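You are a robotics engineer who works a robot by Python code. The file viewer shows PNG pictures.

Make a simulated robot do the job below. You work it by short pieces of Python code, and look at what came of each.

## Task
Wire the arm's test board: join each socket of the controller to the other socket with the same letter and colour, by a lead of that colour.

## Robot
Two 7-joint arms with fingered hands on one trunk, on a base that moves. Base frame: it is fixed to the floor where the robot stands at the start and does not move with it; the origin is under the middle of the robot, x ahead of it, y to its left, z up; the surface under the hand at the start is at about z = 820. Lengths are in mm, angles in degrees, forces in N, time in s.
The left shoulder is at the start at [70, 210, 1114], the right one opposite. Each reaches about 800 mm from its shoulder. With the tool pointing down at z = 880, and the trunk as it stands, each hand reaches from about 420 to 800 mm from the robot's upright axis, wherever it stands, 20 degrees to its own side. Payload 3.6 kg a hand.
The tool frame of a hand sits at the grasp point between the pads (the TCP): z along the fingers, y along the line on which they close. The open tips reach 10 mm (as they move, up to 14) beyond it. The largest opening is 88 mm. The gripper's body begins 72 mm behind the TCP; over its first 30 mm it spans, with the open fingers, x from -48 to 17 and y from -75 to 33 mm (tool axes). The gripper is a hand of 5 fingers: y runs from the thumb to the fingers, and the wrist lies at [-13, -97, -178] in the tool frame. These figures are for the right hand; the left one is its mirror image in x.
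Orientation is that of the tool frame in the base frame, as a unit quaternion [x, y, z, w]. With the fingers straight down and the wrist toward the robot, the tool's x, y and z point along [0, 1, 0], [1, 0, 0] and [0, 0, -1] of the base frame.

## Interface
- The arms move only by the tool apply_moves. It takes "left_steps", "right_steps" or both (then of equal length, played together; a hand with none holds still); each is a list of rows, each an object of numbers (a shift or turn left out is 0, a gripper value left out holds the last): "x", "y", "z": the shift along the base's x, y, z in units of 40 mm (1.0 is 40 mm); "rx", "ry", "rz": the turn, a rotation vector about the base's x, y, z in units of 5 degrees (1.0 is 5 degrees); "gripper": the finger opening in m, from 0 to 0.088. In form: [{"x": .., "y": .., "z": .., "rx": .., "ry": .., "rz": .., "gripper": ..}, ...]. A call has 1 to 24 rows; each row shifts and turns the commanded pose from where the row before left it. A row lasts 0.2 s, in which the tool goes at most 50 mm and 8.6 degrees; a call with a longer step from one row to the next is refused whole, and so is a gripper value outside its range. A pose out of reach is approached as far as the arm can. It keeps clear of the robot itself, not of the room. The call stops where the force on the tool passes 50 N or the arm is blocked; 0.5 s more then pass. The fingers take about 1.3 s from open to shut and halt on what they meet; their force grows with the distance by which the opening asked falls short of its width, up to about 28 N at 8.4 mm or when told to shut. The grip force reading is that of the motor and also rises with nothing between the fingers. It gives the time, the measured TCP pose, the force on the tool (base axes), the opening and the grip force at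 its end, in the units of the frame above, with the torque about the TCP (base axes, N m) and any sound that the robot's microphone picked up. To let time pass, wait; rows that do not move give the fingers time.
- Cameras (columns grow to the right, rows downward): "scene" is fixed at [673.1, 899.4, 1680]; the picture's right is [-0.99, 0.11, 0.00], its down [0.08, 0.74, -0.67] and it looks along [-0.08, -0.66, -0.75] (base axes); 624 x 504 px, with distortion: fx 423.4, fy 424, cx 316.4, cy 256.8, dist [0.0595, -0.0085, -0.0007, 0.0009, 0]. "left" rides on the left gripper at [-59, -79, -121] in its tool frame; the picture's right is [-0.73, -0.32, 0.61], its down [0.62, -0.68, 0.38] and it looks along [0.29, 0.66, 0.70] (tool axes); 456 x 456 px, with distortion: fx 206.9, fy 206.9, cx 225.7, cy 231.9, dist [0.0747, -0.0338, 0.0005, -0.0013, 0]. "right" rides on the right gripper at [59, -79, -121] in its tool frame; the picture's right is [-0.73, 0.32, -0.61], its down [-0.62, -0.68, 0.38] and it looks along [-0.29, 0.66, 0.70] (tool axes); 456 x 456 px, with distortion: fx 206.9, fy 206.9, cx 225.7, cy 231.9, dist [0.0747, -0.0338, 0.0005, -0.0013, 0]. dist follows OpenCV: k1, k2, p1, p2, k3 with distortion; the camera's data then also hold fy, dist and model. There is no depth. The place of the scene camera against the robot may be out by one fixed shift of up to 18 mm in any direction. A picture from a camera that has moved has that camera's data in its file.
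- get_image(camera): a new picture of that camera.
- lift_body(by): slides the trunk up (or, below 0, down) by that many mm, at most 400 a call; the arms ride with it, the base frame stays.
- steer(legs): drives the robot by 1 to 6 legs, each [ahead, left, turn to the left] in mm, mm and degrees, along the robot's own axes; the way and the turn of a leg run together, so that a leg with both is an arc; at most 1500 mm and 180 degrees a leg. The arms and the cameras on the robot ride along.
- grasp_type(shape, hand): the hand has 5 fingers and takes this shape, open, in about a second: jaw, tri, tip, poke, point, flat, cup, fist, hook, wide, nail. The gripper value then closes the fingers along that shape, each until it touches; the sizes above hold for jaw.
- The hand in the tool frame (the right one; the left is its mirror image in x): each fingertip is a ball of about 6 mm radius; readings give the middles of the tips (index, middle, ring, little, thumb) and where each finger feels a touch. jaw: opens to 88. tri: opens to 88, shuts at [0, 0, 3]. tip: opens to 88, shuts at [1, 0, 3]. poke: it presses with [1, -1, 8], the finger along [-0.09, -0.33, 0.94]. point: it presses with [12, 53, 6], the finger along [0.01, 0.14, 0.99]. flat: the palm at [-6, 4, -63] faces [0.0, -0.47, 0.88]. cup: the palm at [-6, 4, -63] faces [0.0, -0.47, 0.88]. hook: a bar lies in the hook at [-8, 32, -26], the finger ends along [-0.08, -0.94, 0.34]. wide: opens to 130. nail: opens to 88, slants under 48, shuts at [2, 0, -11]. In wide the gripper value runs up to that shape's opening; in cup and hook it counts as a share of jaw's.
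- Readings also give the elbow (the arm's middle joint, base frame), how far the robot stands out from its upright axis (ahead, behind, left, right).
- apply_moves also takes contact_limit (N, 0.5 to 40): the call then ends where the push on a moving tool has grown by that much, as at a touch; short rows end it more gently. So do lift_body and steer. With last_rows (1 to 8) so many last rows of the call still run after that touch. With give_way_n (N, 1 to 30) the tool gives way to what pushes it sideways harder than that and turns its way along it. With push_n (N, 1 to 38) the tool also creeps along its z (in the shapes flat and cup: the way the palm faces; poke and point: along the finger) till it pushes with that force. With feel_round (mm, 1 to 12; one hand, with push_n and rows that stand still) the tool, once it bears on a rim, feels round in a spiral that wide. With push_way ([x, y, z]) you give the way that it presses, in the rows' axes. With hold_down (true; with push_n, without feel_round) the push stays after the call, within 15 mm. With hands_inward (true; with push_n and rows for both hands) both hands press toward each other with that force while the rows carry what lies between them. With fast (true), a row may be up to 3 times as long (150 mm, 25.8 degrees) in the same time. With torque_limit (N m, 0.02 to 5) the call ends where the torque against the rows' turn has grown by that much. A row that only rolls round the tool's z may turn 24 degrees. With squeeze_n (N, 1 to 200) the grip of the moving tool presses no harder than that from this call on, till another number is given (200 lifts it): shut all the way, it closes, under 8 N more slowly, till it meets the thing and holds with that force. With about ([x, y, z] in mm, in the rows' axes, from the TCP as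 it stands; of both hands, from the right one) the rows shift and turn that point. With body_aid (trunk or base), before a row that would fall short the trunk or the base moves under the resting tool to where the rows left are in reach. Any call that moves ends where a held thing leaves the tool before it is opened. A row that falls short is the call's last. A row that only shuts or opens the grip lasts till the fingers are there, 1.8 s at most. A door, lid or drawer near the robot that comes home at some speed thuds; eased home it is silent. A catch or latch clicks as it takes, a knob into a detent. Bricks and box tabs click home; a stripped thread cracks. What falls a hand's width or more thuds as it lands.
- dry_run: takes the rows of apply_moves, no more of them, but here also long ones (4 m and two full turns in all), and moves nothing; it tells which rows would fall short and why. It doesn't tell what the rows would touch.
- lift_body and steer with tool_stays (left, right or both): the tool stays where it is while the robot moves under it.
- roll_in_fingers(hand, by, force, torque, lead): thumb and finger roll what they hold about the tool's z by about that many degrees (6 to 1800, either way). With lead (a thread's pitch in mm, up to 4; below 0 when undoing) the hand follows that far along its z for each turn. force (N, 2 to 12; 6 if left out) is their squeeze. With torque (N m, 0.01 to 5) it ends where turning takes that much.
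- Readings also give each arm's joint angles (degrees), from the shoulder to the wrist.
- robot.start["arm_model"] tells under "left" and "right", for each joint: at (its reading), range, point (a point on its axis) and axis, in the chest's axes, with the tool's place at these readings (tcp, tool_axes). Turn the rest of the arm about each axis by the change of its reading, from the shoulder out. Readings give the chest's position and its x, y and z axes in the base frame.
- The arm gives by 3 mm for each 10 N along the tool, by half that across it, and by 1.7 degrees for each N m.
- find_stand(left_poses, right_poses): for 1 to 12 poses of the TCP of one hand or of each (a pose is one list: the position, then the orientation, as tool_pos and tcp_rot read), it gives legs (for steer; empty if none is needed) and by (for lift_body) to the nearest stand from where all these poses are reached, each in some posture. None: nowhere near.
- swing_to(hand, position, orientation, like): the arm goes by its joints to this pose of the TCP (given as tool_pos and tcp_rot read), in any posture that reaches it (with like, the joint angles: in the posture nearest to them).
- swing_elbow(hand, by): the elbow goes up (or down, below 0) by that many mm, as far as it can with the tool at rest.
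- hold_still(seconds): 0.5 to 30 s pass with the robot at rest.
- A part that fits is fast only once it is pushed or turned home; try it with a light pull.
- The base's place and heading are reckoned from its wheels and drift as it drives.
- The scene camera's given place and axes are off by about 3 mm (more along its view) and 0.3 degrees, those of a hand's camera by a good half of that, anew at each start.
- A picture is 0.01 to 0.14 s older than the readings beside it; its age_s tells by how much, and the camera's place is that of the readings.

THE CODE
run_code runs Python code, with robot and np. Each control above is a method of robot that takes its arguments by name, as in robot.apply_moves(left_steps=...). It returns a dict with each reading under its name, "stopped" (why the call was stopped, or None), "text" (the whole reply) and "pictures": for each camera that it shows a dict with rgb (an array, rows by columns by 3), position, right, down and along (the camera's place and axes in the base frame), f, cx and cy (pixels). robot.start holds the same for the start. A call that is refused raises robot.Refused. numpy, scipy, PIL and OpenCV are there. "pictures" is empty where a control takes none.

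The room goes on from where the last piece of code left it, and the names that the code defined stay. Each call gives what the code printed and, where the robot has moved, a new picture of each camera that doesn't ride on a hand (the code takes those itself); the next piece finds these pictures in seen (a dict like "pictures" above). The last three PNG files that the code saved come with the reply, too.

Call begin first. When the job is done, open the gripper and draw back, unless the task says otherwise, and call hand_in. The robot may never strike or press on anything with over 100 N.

Request:
begin()

```text
The code runs in /workdir/runs/start0.
time: 0.0
left_tool_pos: [537.1, 183.5, 1138.1]
left_tcp_rot: [0.707, 0.707, -0.001, -0.001]
left_ft_force: [-0.2, -0.6, -0.4]
left_ft_torque: [-0.02, -0.01, -0.01]
left_gripper_width: 87.6
left_finger_force: 0.1
left_shape: jaw
left_fingertips: [[-4.9, 49.1, 2.3], [9.8, 50.2, 2.6], [23.6, 50.2, 0.5], [36.2, 48.2, -15.5], [0.4, -49.8, 0.6]]
left_joint angles: [125.0, 47.4, -98.1, 102.4, 86.5, -80.9, 55.4]
left_elbow: [258.6, 413.3, 1244.6]
right_tool_pos: [463.0, -201.3, 1148.1]
right_tcp_rot: [0.707, 0.707, 0.0, -0.001]
right_ft_force: [0.9, 0.0, -0.4]
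right_ft_torque: [0.02, 0.04, 0.0]
right_gripper_width: 87.7
right_finger_force: 0.0
right_shape: jaw
right_fingertips: [[5.0, 49.3, 1.5], [-8.9, 49.5, 3.2], [-22.4, 49.9, -0.3], [-36.3, 47.0, -15.5], [-0.4, -50.2, 1.6]]
right_joint angles: [-12.8, 136.2, 37.9, 117.1, 107.8, -59.6, 55.4]
right_elbow: [144.4, -409.3, 1336.4]
trunk travel left (down, up): [-650.0, 290.0]
robot x, y, heading: [0.1, -0.7, 0.2]
stands out: [602.0, 267.0, 485.0, 487.0]
chest position: [2.4, -0.0, 1114.5]
chest axes: [[1.0, 0.0, -0.0024], [0.0, 1.0, 0.0], [0.0024, 0.0, 1.0]]
at 0 s; pictures: scene
```

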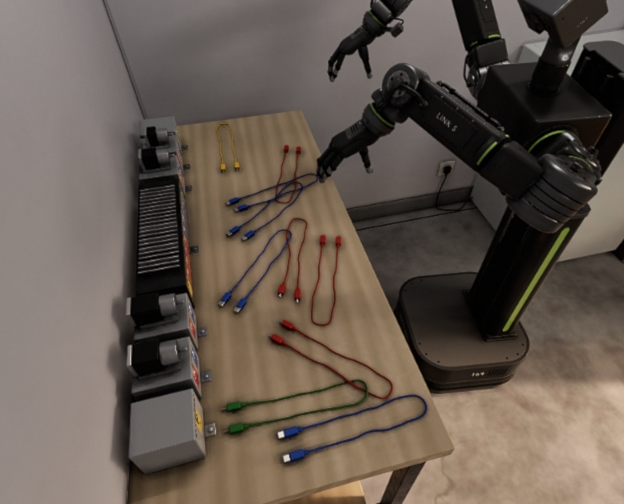

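```python
import numpy as np, cv2, json
from PIL import Image
print(robot.start.keys())
print(robot.start['arm_model'])
def save(rgb,name,scale=2):
    im=Image.fromarray(np.asarray(rgb).astype(np.uint8))
    im=im.resize((int(im.width*scale),int(im.height*scale)),Image.LANCZOS)
    im.save(name)
for c in ['left','right','scene']:
    r=robot.get_image(camera=c)
    p=r['pictures'][c]
    print(c,{k:v for k,v in p.items() if k!='rgb'})
    save(p['rgb'],c+'.png',2)
print(r['text'])
```

```text
dict_keys(['stopped', 'text', 'time', 'left_tool_pos', 'left_tcp_rot', 'left_ft_force', 'left_ft_torque', 'left_gripper_width', 'left_finger_force', 'left_shape', 'left_fingertips', 'left_joint angles', 'left_elbow', 'right_tool_pos', 'right_tcp_rot', 'right_ft_force', 'right_ft_torque', 'right_gripper_width', 'right_finger_force', 'right_shape', 'right_fingertips', 'right_joint angles', 'right_elbow', 'trunk travel left (down, up)', 'robot x, y, heading', 'stands out', 'chest position', 'chest axes', 'pictures', 'arm_model'])
{'left': {'at': [124.99, 47.42, -98.13, 102.39, 86.51, -80.91, 55.37], 'range': [[-66.0, 170.0], [-23.0, 147.0], [-147.0, 147.0], [2.0, 144.0], [-164.0, 164.0], [-81.0, 81.0], [-172.0, 172.0]], 'point': [[67.4, 142.4, 0.3], [67.4, 210.3, 0.3], [118.3, 278.1, 36.1], [256.8, 416.7, 128.6], [327.4, 357.7, 161.4], [434.9, 196.9, 203.7], [468.2, 196.9, 159.9]], 'axis': [[0.0, -1.0, 0.0], [-0.5754, 0.0, 0.8179], [-0.5534, -0.7363, -0.3893], [0.4845, 0.0956, -0.8695], [-0.543, 0.8122, -0.2133], [-0.6551, -0.5686, -0.4975], [-0.6046, -0.0005, 0.7966]], 'slides': [False, False, False, False, False, False, False], 'tcp': [532.4, 184.4, 26.2], 'tool_axes': [[-0.0007, 1.0, 0.0001], [1.0, 0.0007, 0.0034], [0.0034, 0.0001, -1.0]]}, 'right': {'at': [-12.83, 136.24, 37.87,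 117.14, 107.77, -59.61, 55.4], 'range': [[-66.0, 170.0], [-23.0, 147.0], [-147.0, 147.0], [2.0, 144.0], [-164.0, 164.0], [-81.0, 81.0], [-172.0, 172.0]], 'point': [[67.4, -142.4, 0.3], [67.4, -210.3, 0.3], [82.0, -273.9, 65.1], [141.2, -409.6, 223.5], [221.6, -355.4, 234.9], [359.4, -214.8, 213.7], [392.7, -214.8, 169.9]], 'axis': [[0.0, -1.0, 0.0], [-0.9756, 0.0, 0.2197], [0.1587, -0.6917, 0.7046], [-0.4789, 0.5701, 0.6675], [0.6959, 0.7101, -0.1071], [0.6557, -0.5675, 0.4979], [0.6046, -0.0002, -0.7965]], 'slides': [False, False, False, False, False, False, False], 'tcp': [456.9, -202.3, 36.2], 'tool_axes': [[-0.0001, 1.0, -0.0004], [1.0, 0.0001, 0.0035], [0.0035, -0.0004, -1.0]]}}
left {'position': array([ 458.5,  125.3, 1259.9]), 'right': array([-0.3222, -0.7267, -0.6067]), 'down': array([-0.6823,  0.6226, -0.3832]), 'along': array([ 0.6563,  0.2904, -0.6964]), 'f': 206.9, 'cx': 225.7, 'cy': 231.9, 'fy': 206.9, 'dist': array([ 0.0747, -0.0338,  0.0005, -0.0013,  0.    ]), 'model': 'radial', 'age_s': 0.047}
right {'position': array([ 384.4, -143.9, 1269.9]), 'right': array([ 0.3232, -0.726 ,  0.6071]), 'down': array([-0.6829, -0.623 , -0.3815]), 'along': array([ 0.6552, -0.2912, -0.697 ]), 'f': 206.9, 'cx': 225.7, 'cy': 231.9, 'fy': 206.9, 'dist': array([ 0.0747, -0.0338,  0.0005, -0.0013,  0.    ]), 'model': 'radial', 'age_s': 0.031}
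scene {'position': array([ 673.1,  899.4, 1680. ]), 'right': array([-0.9936,  0.113 ,  0.    ]), 'down': array([ 0.0843,  0.7411, -0.6661]), 'along': array([-0.0753, -0.6619, -0.7458]), 'f': 423.4, 'cx': 316.4, 'cy': 256.8, 'fy': 424.0, 'dist': array([ 0.0595, -0.0085, -0.0007,  0.0009,  0.    ]), 'model': 'radial', 'age_s': 0.04}
taken
at 0 s; pictures: left.png, right.png, scene.png
```

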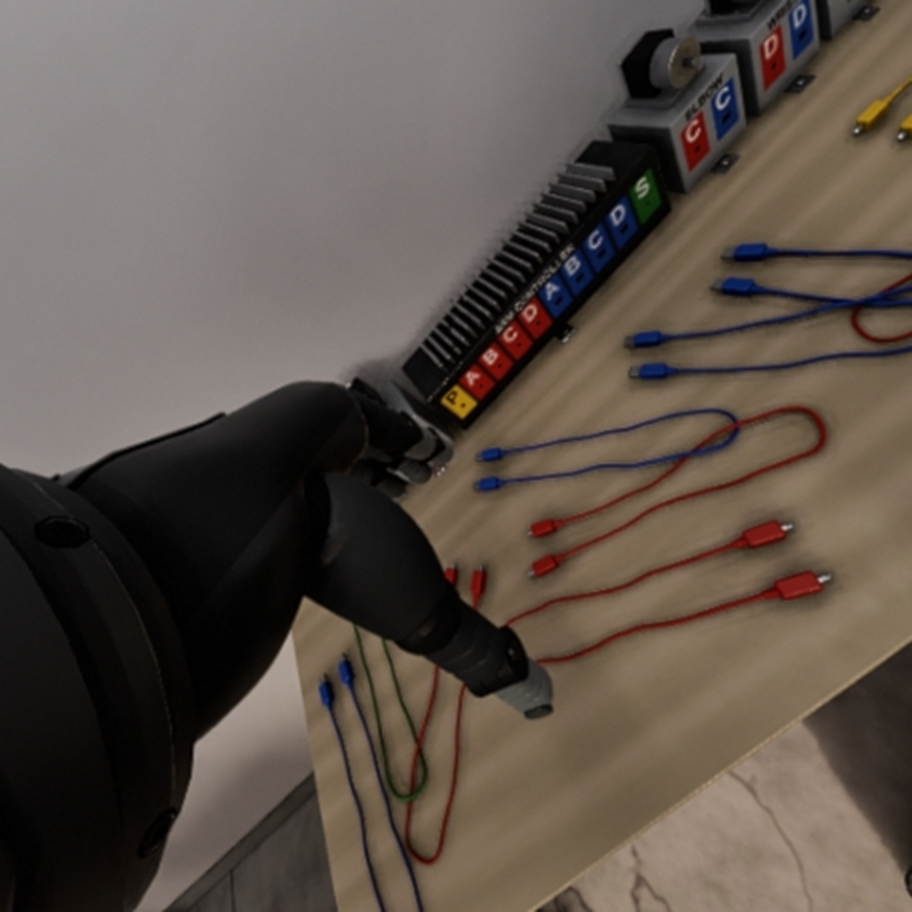

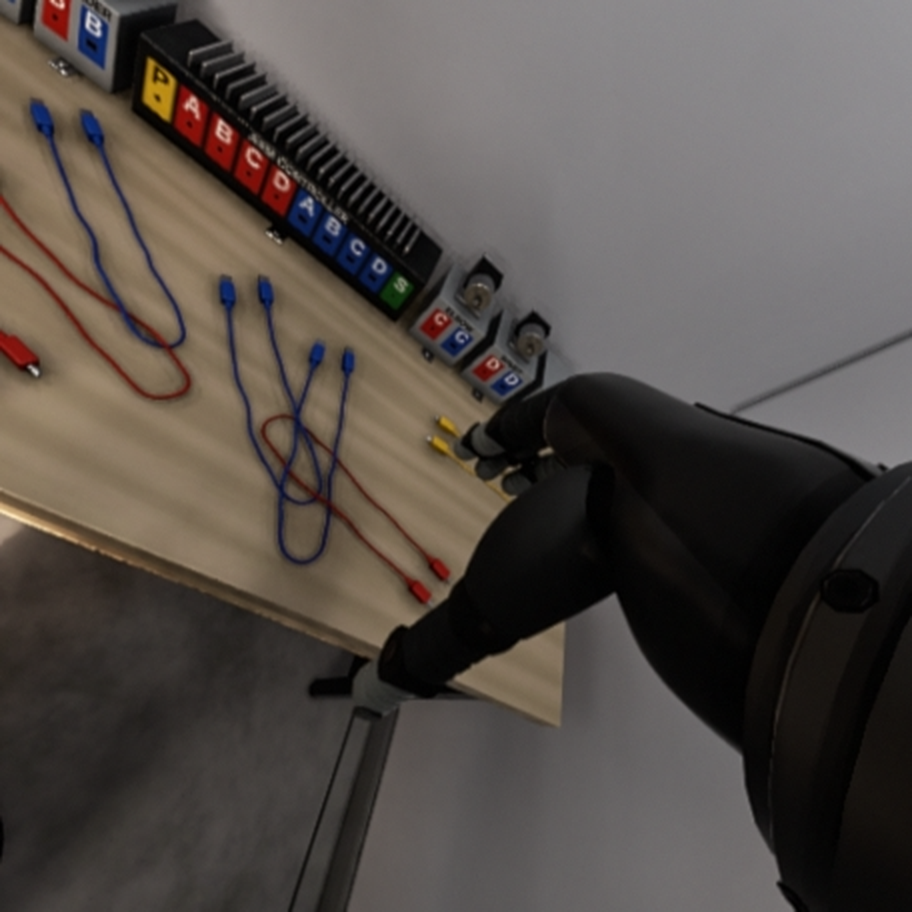

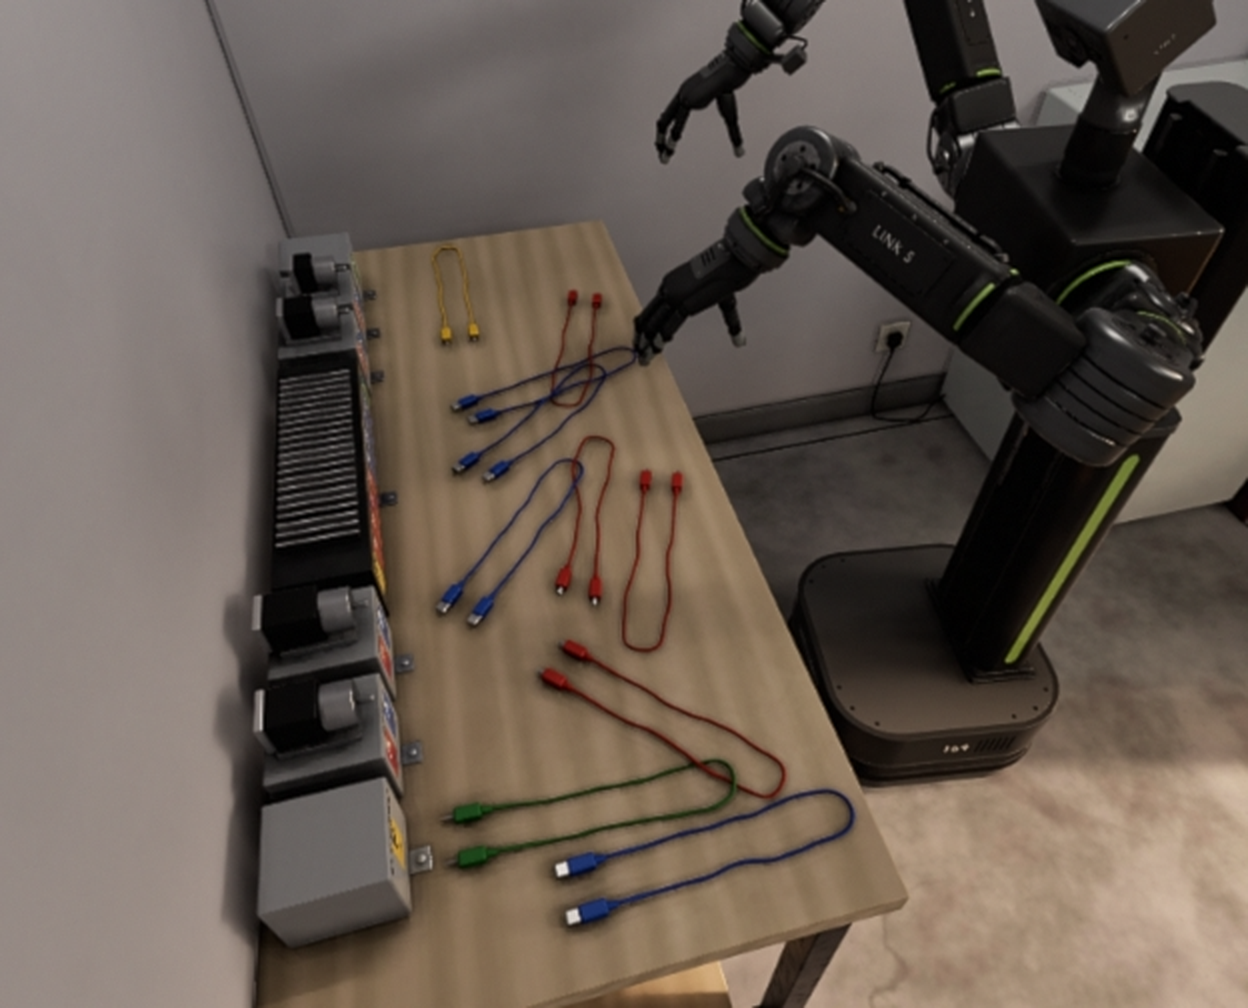

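```python
lib = r'''
import numpy as np, cv2, time
from PIL import Image
from scipy.spatial.transform import Rotation as Rot
def save(rgb,name,scale=1):
    im=Image.fromarray(np.asarray(rgb).astype(np.uint8))
    if scale!=1: im=im.resize((int(im.width*scale),int(im.height*scale)),Image.LANCZOS)
    im.save(name)
def camK(p):
    return np.array([[p['f'],0,p['cx']],[0,p.get('fy',p['f']),p['cy']],[0,0,1.]])
def camR(p):
    R=np.array([p['right'],p['down'],p['along']],float)
    u,s,vt=np.linalg.svd(R); return u@vt
def proj(p,X):
    X=np.asarray(X,float); sh=X.shape
    Xc=(X.reshape(-1,3)-p['position'])@camR(p).T
    z=Xc[:,2]; zz=np.where(z>1e-3,z,1e-3)
    x=Xc[:,0]/zz;y=Xc[:,1]/zz
    k1,k2,p1,p2,k3=p['dist']
    r2=x*x+y*y; r2c=np.minimum(r2,3.0)
    d=1+k1*r2c+k2*r2c**2+k3*r2c**3
    xd=x*d+2*p1*x*y+p2*(r2+2*x*x); yd=y*d+p1*(r2+2*y*y)+2*p2*x*y
    uv=np.stack([p['f']*xd+p['cx'],p.get('fy',p['f'])*yd+p['cy']],-1)
    uv[(z<=1e-3)|(r2>3.0)]=-1000
    return uv.reshape(sh[:-1]+(2,))
def ray(p,u,v):
    n=cv2.undistortPointsIter(np.array([[[u,v]]],float),camK(p),np.array(p['dist'],float),None,None,(cv2.TERM_CRITERIA_COUNT|cv2.TERM_CRITERIA_EPS,50,1e-9))[0,0]
    d=camR(p).T@np.array([n[0],n[1],1.]); return d/np.linalg.norm(d)
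def hit(p,u,v,val,ax=2):
    d=ray(p,u,v); t=(val-p['position'][ax])/d[ax]; return p['position']+t*d
def triang(obs):
    A=np.zeros((3,3));b=np.zeros(3)
    for p,u,v in obs:
        d=ray(p,u,v);M=np.eye(3)-np.outer(d,d);A+=M;b+=M@p['position']
    X=np.linalg.solve(A,b)
    return X,[np.round(proj(p,X)-np.array([u,v]),2) for p,u,v in obs]
def planeview(p,O,U,V,ur,vr,s,interp=cv2.INTER_CUBIC):
    # pixel (col,row) -> O+U*(ur0+col/s*sign)+V*(vr0+row/s*sign)
    nu=int(abs(ur[1]-ur[0])*s);nv=int(abs(vr[1]-vr[0])*s)
    us=ur[0]+np.sign(ur[1]-ur[0])*np.arange(nu)/s; vs=vr[0]+np.sign(vr[1]-vr[0])*np.arange(nv)/s
    X=np.asarray(O,float)+us[None,:,None]*np.asarray(U,float)+vs[:,None,None]*np.asarray(V,float)
    uv=proj(p,X).astype(np.float32)
    return cv2.remap(np.ascontiguousarray(p['rgb']).astype(np.uint8),uv[...,0],uv[...,1],interp)
def grid(im,ur,vr,s,step,col=(255,255,255),lines=True,alpha=0.25):
    im=im.copy(); ov=im.copy()
    for u in np.arange(np.ceil(min(ur)/step)*step,max(ur),step):
        c=int(round(abs(u-ur[0])*s))
        cv2.line(ov,(c,0),(c,im.shape[0] if lines else 12),col,1)
    for v in np.arange(np.ceil(min(vr)/step)*step,max(vr),step):
        c=int(round(abs(v-vr[0])*s))
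        cv2.line(ov,(0,c),(im.shape[1] if lines else 12,c),col,1)
    im=cv2.addWeighted(ov,alpha,im,1-alpha,0)
    for u in np.arange(np.ceil(min(ur)/step)*step,max(ur),step):
        c=int(round(abs(u-ur[0])*s))
        cv2.putText(im,'%g'%u,(c+1,11),cv2.FONT_HERSHEY_SIMPLEX,0.38,(0,255,255),1,cv2.LINE_AA)
    for v in np.arange(np.ceil(min(vr)/step)*step,max(vr),step):
        c=int(round(abs(v-vr[0])*s))
        cv2.putText(im,'%g'%v,(1,c-2),cv2.FONT_HERSHEY_SIMPLEX,0.38,(0,255,255),1,cv2.LINE_AA)
    return im
def gam(im,g=0.7):
    return (255*(im/255.)**g).astype(np.uint8)
def top(p,z,xr,yr,s,step=50,g=0.8):
    # up = +x, left = +y
    ur=(max(yr),min(yr));vr=(max(xr),min(xr))
    im=planeview(p,[0,0,z],[0,1,0],[1,0,0],ur,vr,s)
    return grid(gam(im,g),ur,vr,s,step)
def front(p,x,yr,zr,s,step=20,g=0.7):
    ur=(max(yr),min(yr));vr=(max(zr),min(zr))
    im=planeview(p,[x,0,0],[0,1,0],[0,0,1],ur,vr,s)
    return grid(gam(im,g),ur,vr,s,step)
def crop(p,u0,v0,u1,v1,s,step=20,g=0.7):
    us=u0+np.arange(int((u1-u0)*s))/s; vs=v0+np.arange(int((v1-v0)*s))/s
    U,V=np.meshgrid(us,vs)
    im=cv2.remap(np.ascontiguousarray(p['rgb']).astype(np.uint8),U.astype(np.float32),V.astype(np.float32),cv2.INTER_CUBIC)
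    return grid(gam(im,g),(u0,u1),(v0,v1),s,step)
'''
open('lib.py','w').write(lib)
exec(lib)
P0={c:robot.get_image(camera=c)['pictures'][c] for c in ['left','right','scene']}
for c in P0:
    save(top(P0[c],820,(300,950),(-750,750),1.0),c+'.png')
```

```text
at 0 s; pictures: left.png, right.png, scene.png
```

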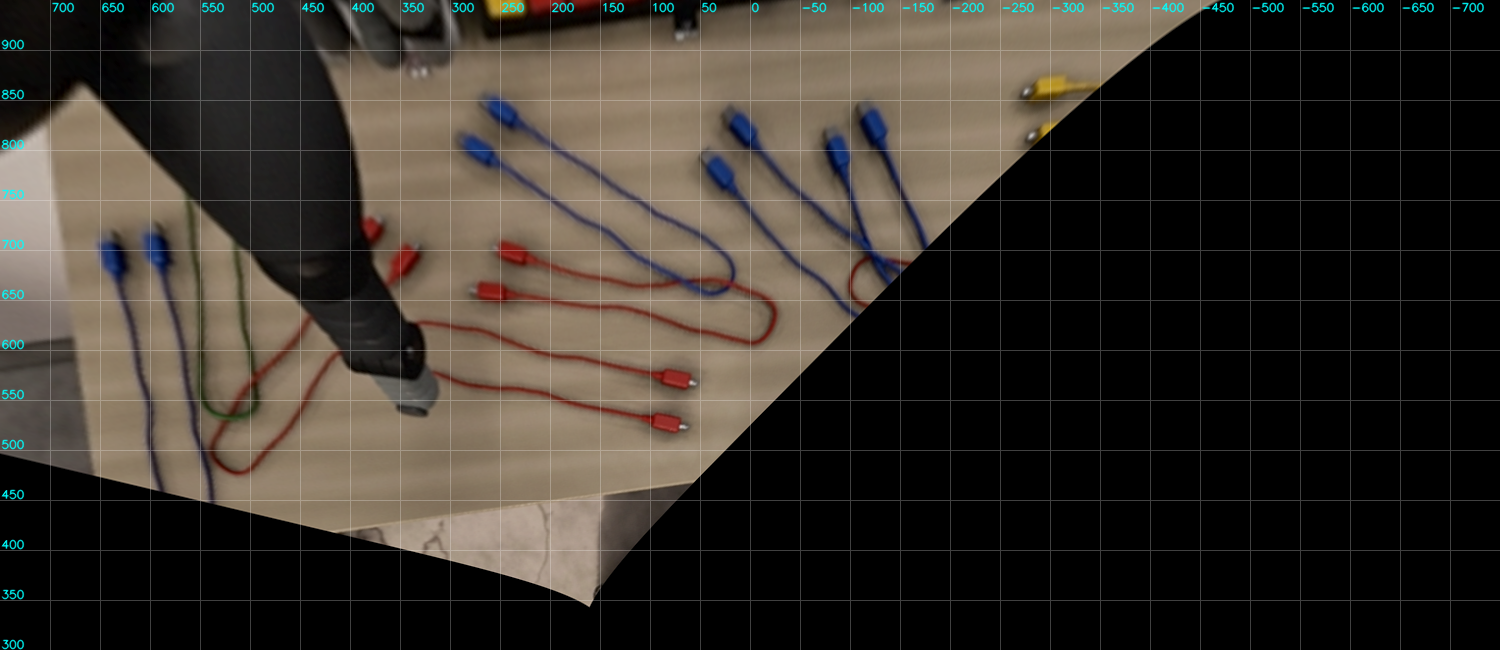

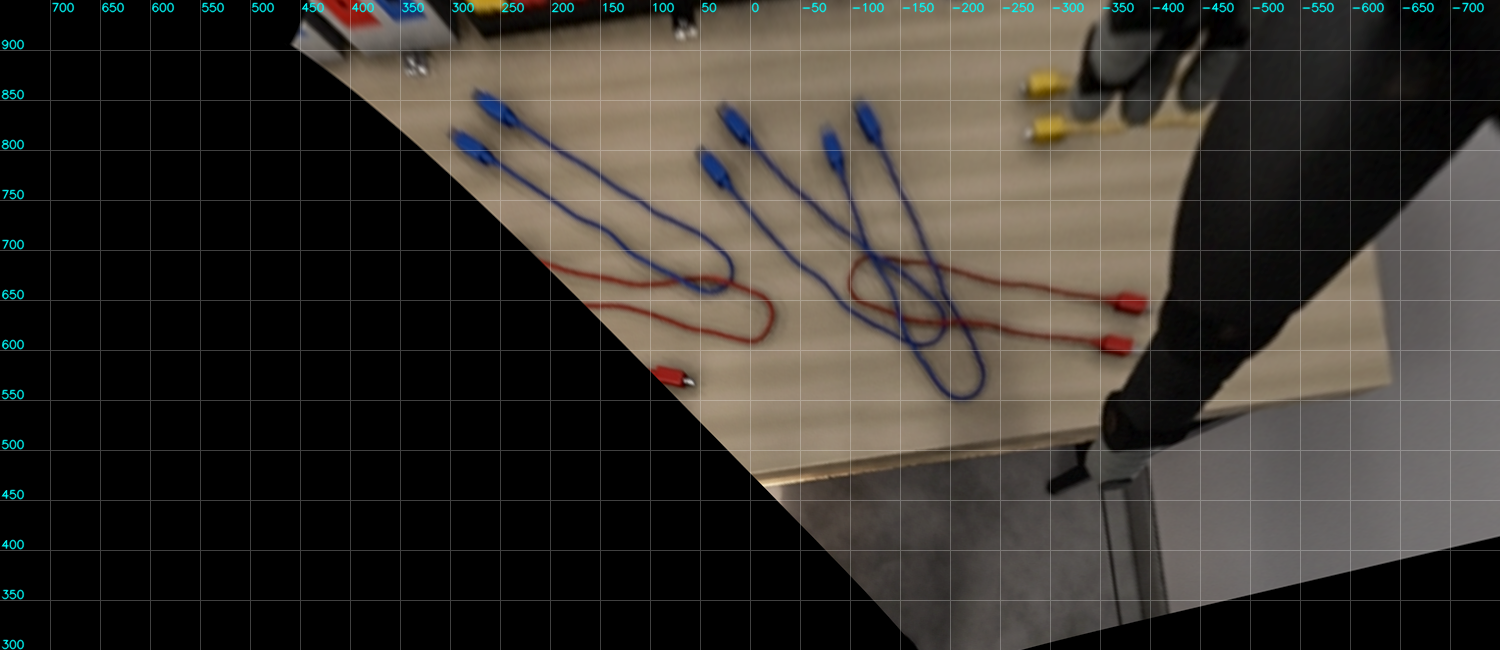

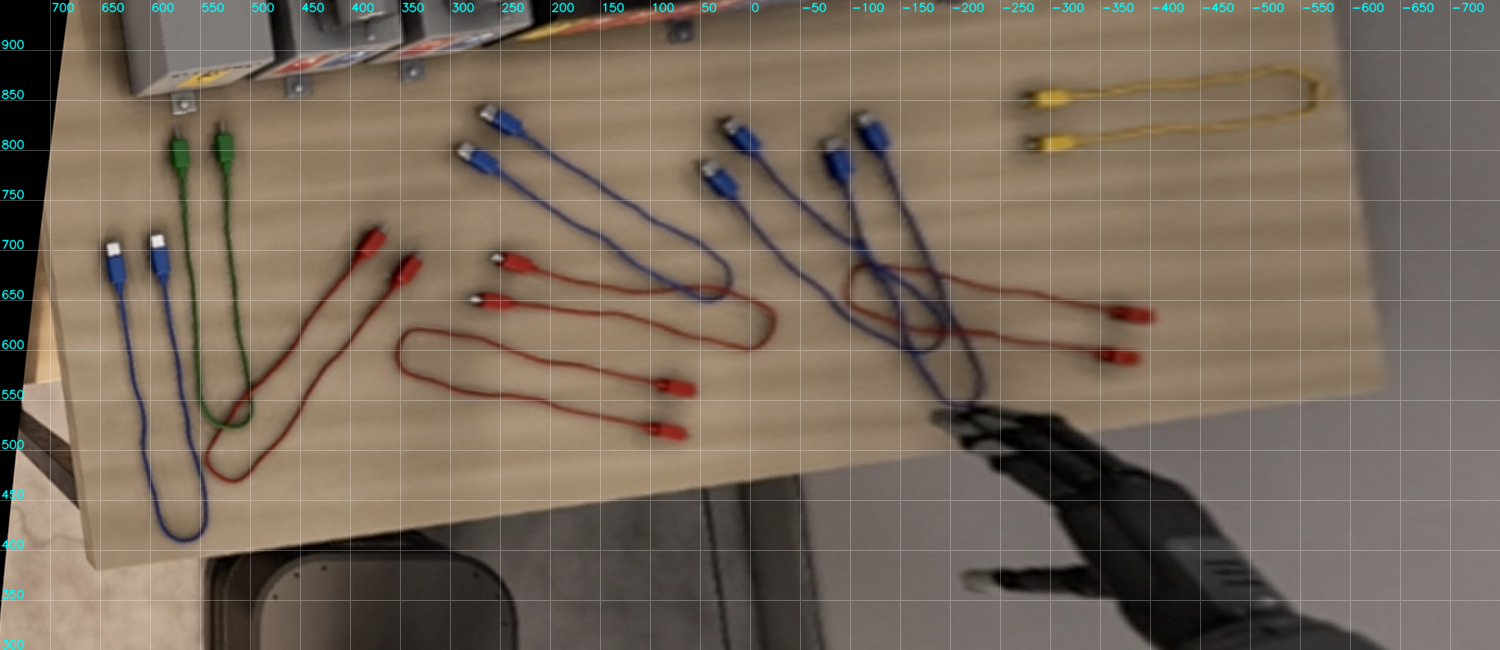

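```python
r=robot.grasp_type(shape='tip',hand='right');print(r['text'])
r=robot.grasp_type(shape='nail',hand='left');print(r['left_fingertips'])
for g in [0.04,0.025,0.016]:
    r=robot.apply_moves(left_steps=[{'gripper':g}]*3,right_steps=[{'gripper':g}]*3)
    print(g,r['left_gripper_width'],r['left_fingertips'],'\n',r['right_gripper_width'],r['right_fingertips'])
print(r.keys()); print(r['text'])
for c in ['left','right']:
    p=robot.get_image(camera=c)['pictures'][c]
    save(gam(p['rgb'],0.6),c+'.png',2)
p=robot.get_image(camera='scene')['pictures']['scene']
save(crop(p,280,0,460,200,5,g=0.5),'scene.png')
```

```text
time: 0.9
left_tool_pos: [537.3, 183.6, 1138.5]
left_tcp_rot: [0.707, 0.707, -0.001, -0.001]
left_ft_force: [0.3, -0.1, -0.5]
left_ft_torque: [0.04, 0.0, -0.01]
left_gripper_width: 87.6
left_finger_force: 0.1
left_shape: jaw
left_fingertips: [[-4.9, 49.1, 2.3], [9.8, 50.2, 2.6], [23.6, 50.2, 0.5], [36.2, 48.2, -15.5], [0.4, -49.8, 0.6]]
left_joint angles: [125.0, 47.4, -98.1, 102.2, 86.6, -81.0, 55.3]
left_elbow: [259.3, 417.4, 1241.2]
right_tool_pos: [463.2, -201.2, 1148.6]
right_tcp_rot: [0.707, 0.707, 0.0, -0.001]
right_ft_force: [-0.1, 0.6, -0.3]
right_ft_torque: [-0.01, -0.01, 0.0]
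right_gripper_width: 88.1
right_finger_force: 0.0
right_shape: tip
right_fingertips: [[-0.1, 48.9, 1.7], [-8.5, -3.1, -35.7], [-20.9, -6.0, -42.1], [-31.2, -7.0, -46.1], [-0.4, -50.2, 1.6]]
right_joint angles: [-12.9, 136.3, 37.9, 117.0, 107.9, -59.7, 55.3]
right_elbow: [146.3, -410.2, 1338.0]
trunk travel left (down, up): [-650.0, 290.0]
robot x, y, heading: [0.1, -0.7, 0.2]
stands out: [602.0, 267.0, 485.0, 486.0]
chest position: [2.4, -0.0, 1114.5]
chest axes: [[1.0, 0.0, -0.0023], [0.0, 1.0, 0.0], [0.0023, 0.0, 1.0]]
[[-1.7, 48.8, 1.3], [8.0, -3.2, -35.0], [21.2, -7.7, -42.2], [30.6, -7.2, -46.0], [0.4, -49.8, 0.6]]
0.04 40.3 [[-1.0, 25.9, -10.7], [7.8, -3.7, -39.4], [21.3, -5.2, -45.7], [30.3, -7.7, -51.9], [0.1, -27.2, -12.0]] 
 40.2 [[-0.1, 26.4, 2.4], [-7.1, -3.0, -38.7], [-21.0, -5.6, -45.5], [-30.9, -6.9, -51.9], [0.0, -27.4, 1.7]]
0.025 24.6 [[-2.2, 19.7, -9.7], [7.5, -2.4, -40.4], [21.1, -6.1, -47.1], [30.3, -7.7, -51.9], [-0.5, -19.8, -11.2]] 
 24.1 [[-0.1, 18.2, 4.7], [-7.1, -3.0, -38.7], [-20.5, -5.6, -46.5], [-30.9, -6.9, -51.9], [0.1, -18.5, 1.7]]
0.016 15.4 [[-1.7, 14.4, -11.1], [7.6, -3.2, -40.5], [21.1, -4.5, -47.4], [30.5, -7.4, -52.2], [-2.1, -14.3, -11.2]] 
 14.4 [[0.6, 12.4, 3.2], [-7.1, -3.3, -40.2], [-20.5, -5.6, -46.5], [-30.9, -6.9, -51.9], [-0.6, -14.9, 3.4]]
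dict_keys(['stopped', 'text', 'time', 'left_tool_pos', 'left_tcp_rot', 'left_ft_force', 'left_mean force', 'left_ft_torque', 'left_gripper_width', 'left_finger_force', 'left_shape', 'left_fingertips', 'left_joint angles', 'left_elbow', 'right_tool_pos', 'right_tcp_rot', 'right_ft_force', 'right_mean force', 'right_ft_torque', 'right_gripper_width', 'right_finger_force', 'right_shape', 'right_fingertips', 'right_joint angles', 'right_elbow', "left joints allow a turn about the tool's z of", "right joints allow a turn about the tool's z of", 'trunk travel left (down, up)', 'robot x, y, heading', 'stands out', 'chest position', 'chest axes', 'pictures'])
time: 7.7
left_tool_pos: [537.6, 184.6, 1138.3]
left_tcp_rot: [0.707, 0.707, -0.001, -0.001]
left_ft_force: [-0.1, 1.1, 0.2]
left_mean force: [0.23, 0.08, 0.16]
left_ft_torque: [0.01, 0.02, -0.04]
left_gripper_width: 15.4
left_finger_force: 0.0
left_shape: nail
left_fingertips: [[-1.7, 14.4, -11.1], [7.6, -3.2, -40.5], [21.1, -4.5, -47.4], [30.5, -7.4, -52.2], [-2.1, -14.3, -11.2]]
left_joint angles: [125.1, 47.4, -98.0, 102.5, 86.6, -81.1, 55.5]
left_elbow: [260.5, 415.1, 1242.7]
right_tool_pos: [461.2, -203.0, 1149.0]
right_tcp_rot: [0.707, 0.707, 0.0, -0.001]
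right_ft_force: [0.1, -1.0, -0.3]
right_mean force: [-0.05, -0.14, 0.2]
right_ft_torque: [0.01, -0.01, -0.03]
right_gripper_width: 14.4
right_finger_force: 0.0
right_shape: tip
right_fingertips: [[0.6, 12.4, 3.2], [-7.1, -3.3, -40.2], [-20.5, -5.6, -46.5], [-30.9, -6.9, -51.9], [-0.6, -14.9, 3.4]]
right_joint angles: [-12.6, 136.1, 37.8, 117.3, 107.9, -59.8, 55.4]
right_elbow: [142.7, -411.0, 1334.5]
left joints allow a turn about the tool's z of: [80.0, -60.0]
right joints allow a turn about the tool's z of: [40.0, -100.0]
trunk travel left (down, up): [-650.0, 290.0]
robot x, y, heading: [0.1, -0.7, 0.2]
stands out: [586.0, 267.0, 485.0, 487.0]
chest position: [2.4, -0.0, 1114.5]
chest axes: [[1.0, 0.0, -0.0023], [0.0, 1.0, 0.0], [0.0023, 0.0, 1.0]]
at 8 s; pictures: scene, left.png, right.png, scene.png
```

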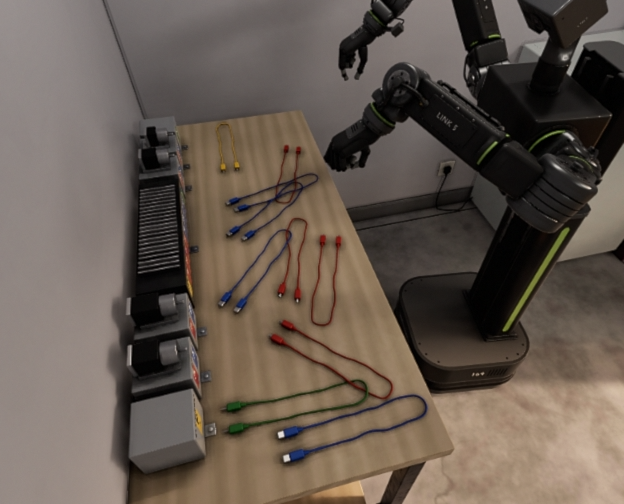

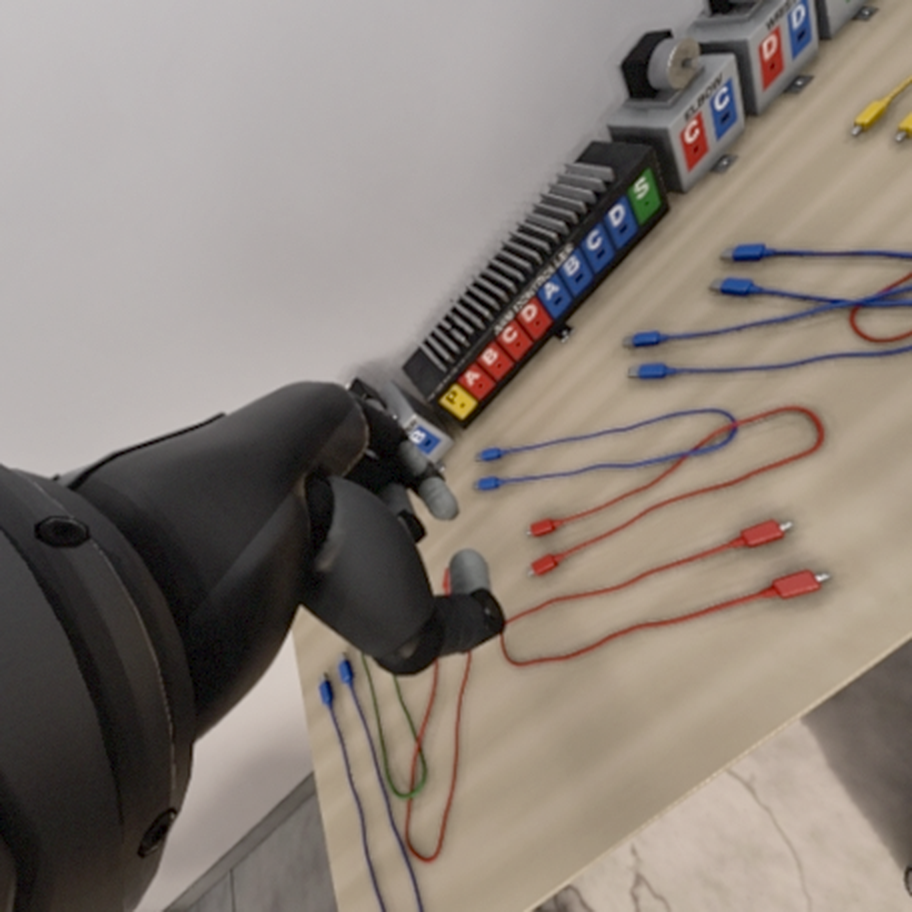

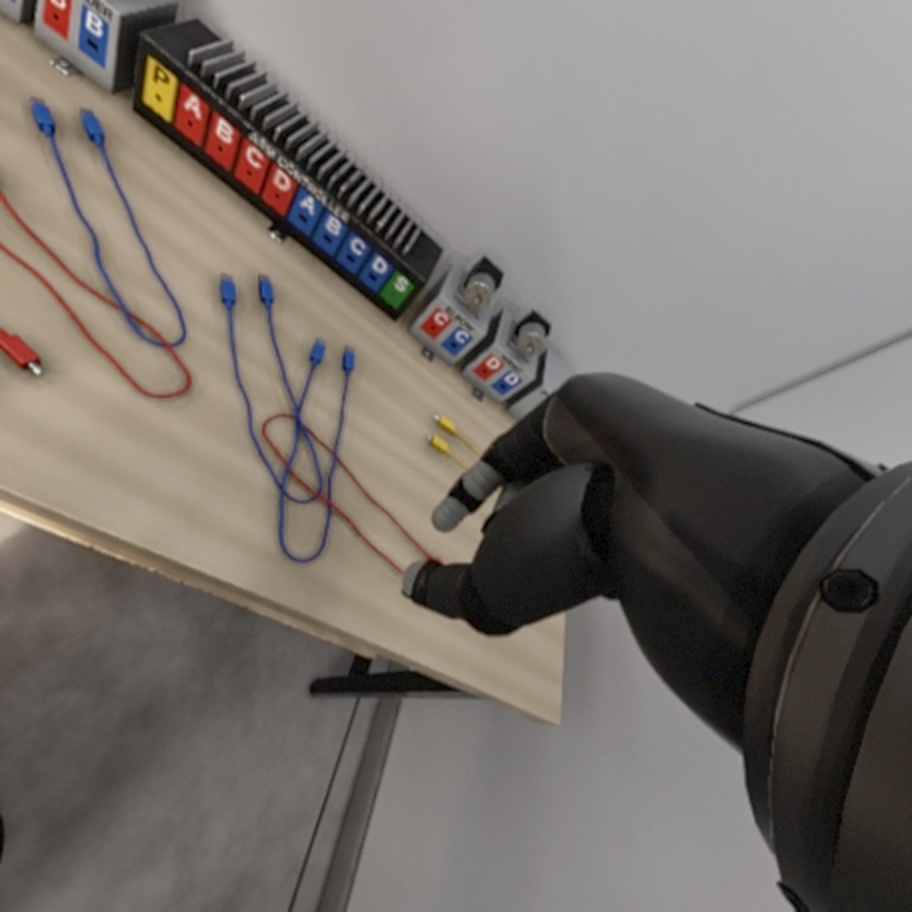

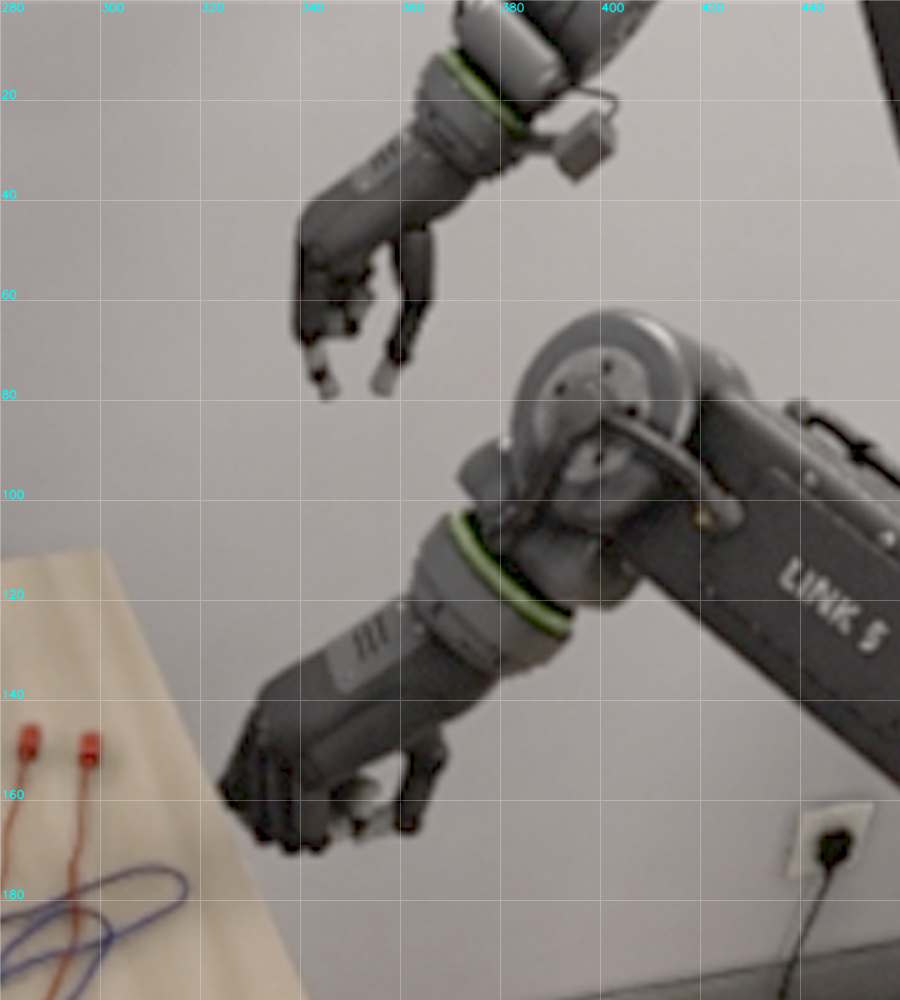

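```python
lib2 = r'''
from scipy.optimize import least_squares
AM=robot.start['arm_model']
S={'r':robot.start}
def upd(r):
    if 'left_tool_pos' in r: S['r']=r
    return r
def pose(h):
    r=S['r']; return np.array(r[h+'_tool_pos'],float),Rot.from_quat(r[h+'_tcp_rot']).as_matrix()
def fk(h,q):
    m=AM[h]; R=np.eye(3); t=np.zeros(3); pts=[]
    for i in range(7):
        a=np.array(m['axis'][i]);a=a/np.linalg.norm(a);p=np.array(m['point'][i])
        pts.append(R@p+t)
        Ri=Rot.from_rotvec(a*np.radians(q[i]-m['at'][i])).as_matrix()
        t=R@(p-Ri@p)+t; R=R@Ri
    return R@np.array(m['tcp'])+t, R@np.array(m['tool_axes']).T, np.array(pts)
def ik(h,p,R,q0=None,n=6,seed=0):
    m=AM[h]; rg=np.array(m['range']); mid=rg.mean(1); half=(rg[:,1]-rg[:,0])/2
    rs=np.random.RandomState(seed); out=[]
    for k in range(n):
        q=np.array(q0 if (k==0 and q0 is not None) else mid+half*rs.uniform(-.7,.7,7),float)
        q=np.clip(q,rg[:,0]+.1,rg[:,1]-.1)
        def f(q):
            pp,RR,_=fk(h,q)
            return np.r_[pp-p,np.degrees(Rot.from_matrix(RR@R.T).as_rotvec())*3,((q-mid)/half)**4*0.5]
        s=least_squares(f,q,bounds=(rg[:,0],rg[:,1]),max_nfev=60)
        e=np.linalg.norm(s.fun[:6]); mg=np.min(np.minimum(s.x-rg[:,0],rg[:,1]-s.x))
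        out.append((e,mg,s.x))
    out.sort(key=lambda o:(o[0]>1,-o[1]+ (o[0] if o[0]>1 else 0)))
    return out
def Rz(a): return Rot.from_euler('z',a,degrees=True).as_matrix()
def gripR(h,yaw,tilt,roll=0):
    # plug axis points along yaw; tool z down, tilted forward by tilt
    t=np.radians(tilt)
    z=np.array([np.sin(t),0,-np.cos(t)])
    y=np.array([0,-1.,0]) if h=='right' else np.array([0,1.,0])
    x=np.cross(y,z)
    return Rz(yaw)@Rot.from_euler('x',roll,degrees=True).as_matrix()@np.stack([x,y,z],1)
def mkrows(dp,drv,n):
    return [dict(x=dp[0]/40/n,y=dp[1]/40/n,z=dp[2]/40/n,rx=drv[0]/5/n,ry=drv[1]/5/n,rz=drv[2]/5/n) for i in range(n)]
def brief(h,r=None):
    r=r or S['r']
    s='%s pos %s F %s w %s gf %s q %s'%(h,r[h+'_tool_pos'],r.get(h+'_mean force',r[h+'_ft_force']),r[h+'_gripper_width'],r[h+'_finger_force'],np.round(r[h+'_joint angles']).astype(int).tolist())
    if r.get('stopped'): s+=' STOP '+str(r['stopped'])
    return s
def extra(r):
    keys=[k for k in robot.start.keys()]
    return [l for l in r['text'].split('\n') if l.split(':')[0] not in keys and 'joints allow' not in l and 'mean force' not in l]
def am(h,rows,**kw):
    return upd(robot.apply_moves(**{h+'_steps':rows},**kw))
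def delta(h,p,R):
    p0,R0=pose(h)
    dp=np.zeros(3) if p is None else np.asarray(p,float)-p0
    drv=np.zeros(3) if R is None else np.degrees(Rot.from_matrix(R@R0.T).as_rotvec())
    return dp,drv
def move(h,p=None,R=None,v=25,w=5,check=True,**kw):
    dp,drv=delta(h,p,R)
    n=int(max(1,np.ceil(np.linalg.norm(dp)/v),np.ceil(np.linalg.norm(drv)/w)))
    if check and n>1:
        d=robot.dry_run(**{h+'_steps':mkrows(dp,drv,min(n,24))})
        if 'short' in d['text'] and not d['text'].lower().startswith('no ') and DRY(d): 
            print('DRY:',d['text']); raise RuntimeError('dry run')
    rows=mkrows(dp,drv,n)
    for i in range(0,n,24):
        r=am(h,rows[i:i+24],**kw)
        if r['stopped']: print('stopped:',r['stopped']); break
    return r
def DRY(d): return True
def snap(c):
    r=robot.get_image(camera=c); p=dict(r['pictures'][c])
    if c in ('left','right'):
        p['tp'],p['tR']=pose(c); p['hand']=c
    p['base']=list(S['r']['robot x, y, heading'])
    return p
'''
open('lib2.py','w').write(lib2)
exec(lib2)
upd(r)
d=robot.dry_run(right_steps=mkrows([100,0,-50],[0,0,0],5));print(d)
d=robot.dry_run(right_steps=mkrows([700,0,-50],[0,0,0],5));print(d)
save(crop(P0['scene'],260,400,480,504,5,g=0.5),'scene.png')
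for h in ['right']:
  for tilt in [0,25]:
    for dz in [-200,-100,0]:
      for y in [-200,-350,-500]:
        for x in [600,720]:
          o=ik(h,np.array([x,y,850-1114-dz]),gripR(h,0,tilt),n=3)[0]
          print(tilt,dz,x,y,round(o[0],1),round(o[1]),np.round(o[2]).astype(int))
```

```text
{'stopped': None, 'text': 'every row is in reach\nright fingertips at the last pose, as now bent (base frame): [[574.0, -202.0, 1096.0], [558.0, -209.0, 1139.0], [555.0, -223.0, 1146.0], [554.0, -233.0, 1151.0], [546.0, -202.0, 1096.0]]', 'every row is in reach': '', 'right fingertips at the last pose, as now bent (base frame)': [[574.0, -202.0, 1096.0], [558.0, -209.0, 1139.0], [555.0, -223.0, 1146.0], [554.0, -233.0, 1151.0], [546.0, -202.0, 1096.0]], 'pictures': {}}
{'stopped': None, 'text': 'right hand would fall short: row 2, 3, 4, 5 (row 2: joint 1, 2 at its end (1 is at the shoulder); short by 85.0 mm and 0.0 degrees; no clear posture reaches the last pose from here; it does with the base 450.0 mm ahead and 0.0 to the left and the trunk moved by 150.0; with body_aid the robot looks for a place from which the rows are in reach)\nright fingertips at the last pose, as now bent (base frame): [[1174.0, -202.0, 1096.0], [1158.0, -209.0, 1139.0], [1155.0, -223.0, 1146.0], [1154.0, -233.0, 1151.0], [1146.0, -202.0, 1096.0]]', 'right hand would fall short': 'row 2, 3, 4, 5 (row 2: joint 1, 2 at its end (1 is at the shoulder); short by 85.0 mm and 0.0 degrees; no clear posture reaches the last pose from here; it does with the base 450.0 mm ahead and 0.0 to the left and the trunk moved by 150.0; with body_aid the robot looks for a place from which the rows are in reach)', 'right fingertips at the last pose, as now bent (base frame)': [[1174.0, -202.0, 1096.0], [1158.0, -209.0, 1139.0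], [1155.0, -223.0, 1146.0], [1154.0, -233.0, 1151.0], [1146.0, -202.0, 1096.0]], 'pictures': {}}
0 -200 600 -200 73.5 0 [-51 147  52  91  95 -81 133]
0 -200 720 -200 40.2 0 [ 107  -18  130   23 -164  -81   89]
0 -200 600 -350 11.8 0 [ 102  -23   90   58 -127  -81   54]
0 -200 720 -350 32.7 0 [ 104   -1  126   13 -164  -81   80]
0 -200 600 -500 0.0 11 [ 104   -4   94   50 -129  -70   47]
0 -200 720 -500 50.3 3 [ 94  15  19  11 -55 -78  68]
0 -100 600 -200 9.1 0 [ 120    8 -147   71  112  -81  132]
0 -100 720 -200 31.4 0 [  96  -15  129   15 -164  -81   96]
0 -100 600 -350 1.3 0 [ 120   26 -147   71   99  -81  121]
0 -100 720 -350 26.5 0 [ 88  -1  63  11 -99 -81  82]
0 -100 600 -500 0.0 11 [  85   -6   77   56 -104  -70   44]
0 -100 720 -500 44.9 8 [ 85  16  16  11 -49 -73  73]
0 0 600 -200 0.0 1 [ 106    6 -145   64  105  -80  136]
0 0 720 -200 35.1 1 [  85   -5 -131   11   93  -80  109]
0 0 600 -350 0.0 3 [ 105   27 -141   68   90  -78  127]
0 0 720 -350 30.7 6 [  83    9 -109   11   70  -75   98]
0 0 600 -500 0.0 12 [ 70  -4  67  53 -89 -69  50]
0 0 720 -500 49.9 9 [ 77  21 -50  11  15 -66  85]
25 -200 600 -200 0.0 1 [ 137   12 -146   89  101  -76  153]
25 -200 720 -200 0.0 0 [ 113    2 -138   39   97  -81  128]
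25 -200 600 -350 0.0 2 [-42 145  33  92  84 -75 143]
25 -200 720 -350 0.0 7 [ 87 -14  57  45 -88 -74  72]
25 -200 600 -500 0.0 13 [-40 134  23  80  82 -65 124]
25 -200 720 -500 2.8 9 [ 99  24 -94  11  58 -69  89]
25 -100 600 -200 0.0 4 [ 124   14 -143   92   88  -75  165]
25 -100 720 -200 0.0 4 [ 104    5 -133   44   86  -77  138]
25 -100 600 -350 0.0 4 [ 122   41 -139   95   70  -77  152]
25 -100 720 -350 0.0 8 [ 71 -12  41  49 -71 -73  76]
25 -100 600 -500 0.0 12 [ 66 -10  57  83 -62 -69  38]
25 -100 720 -500 0.0 18 [ 80  13  37  22 -61 -63  78]
25 0 600 -200 0.0 0 [ 106   18 -135   88   73  -79  172]
25 0 720 -200 0.0 6 [  89    4 -123   36   71  -75  141]
25 0 600 -350 0.0 5 [ 103   42 -130   91   57  -76  158]
25 0 720 -350 0.0 12 [ 61  -6  29  43 -60 -69  88]
25 0 600 -500 0.0 9 [ 45   0  39  79 -42 -72  55]
25 0 720 -500 5.2 9 [ 76  23 -63  11  28 -54 100]
at 8 s; pictures: scene, scene.png
```

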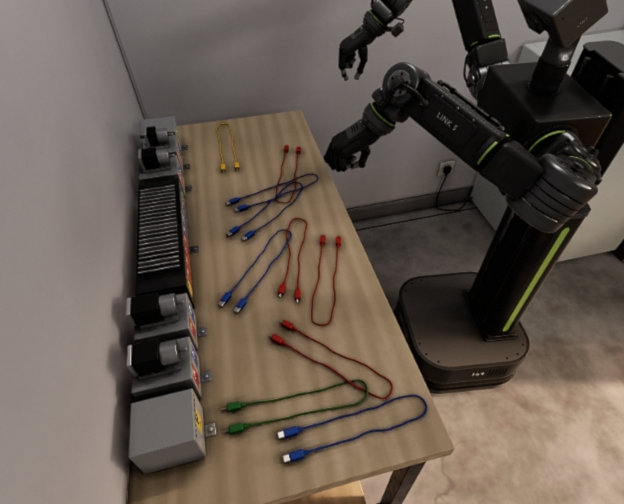

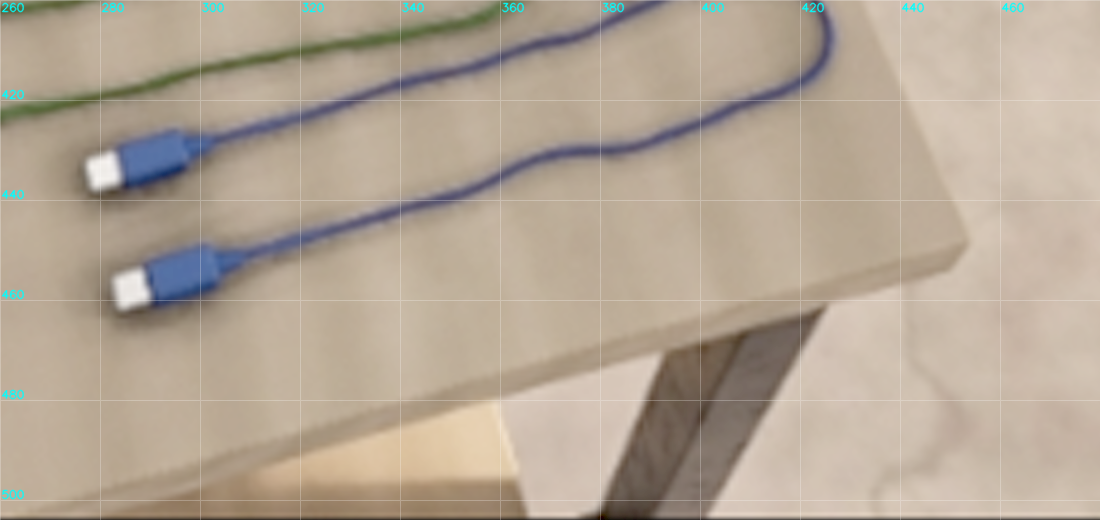

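```python
def DRY(d): return 'every row is in reach' not in d['text']
upd(robot.grasp_type(shape='tip',hand='left'))
p,R=pose('right')
move('right',[400,-260,1050],R); print(brief('right'))
r=upd(robot.lift_body(by=-120)); print(brief('right'),brief('left'))
pr=snap('right');pl=snap('left')
save(gam(pr['rgb'],0.6),'right.png',2);save(gam(pl['rgb'],0.7),'left.png',2)
```

```text
right pos [398.5, -259.4, 1049.8] F [0.5, -0.6, 0.1] w 14.3 gf 0.1 q [0, 116, 19, 139, 88, -61, 62]
right pos [399.1, -260.0, 932.0] F [0.4, 0.6, 0.5] w 14.3 gf 0.0 q [-1, 116, 19, 139, 87, -61, 62] left pos [536.6, 184.5, 1018.9] F [0.7, 0.4, 0.6] w 80.5 gf 0.0 q [125, 48, -98, 103, 87, -81, 56]
at 13 s; pictures: scene, right.png, left.png
```

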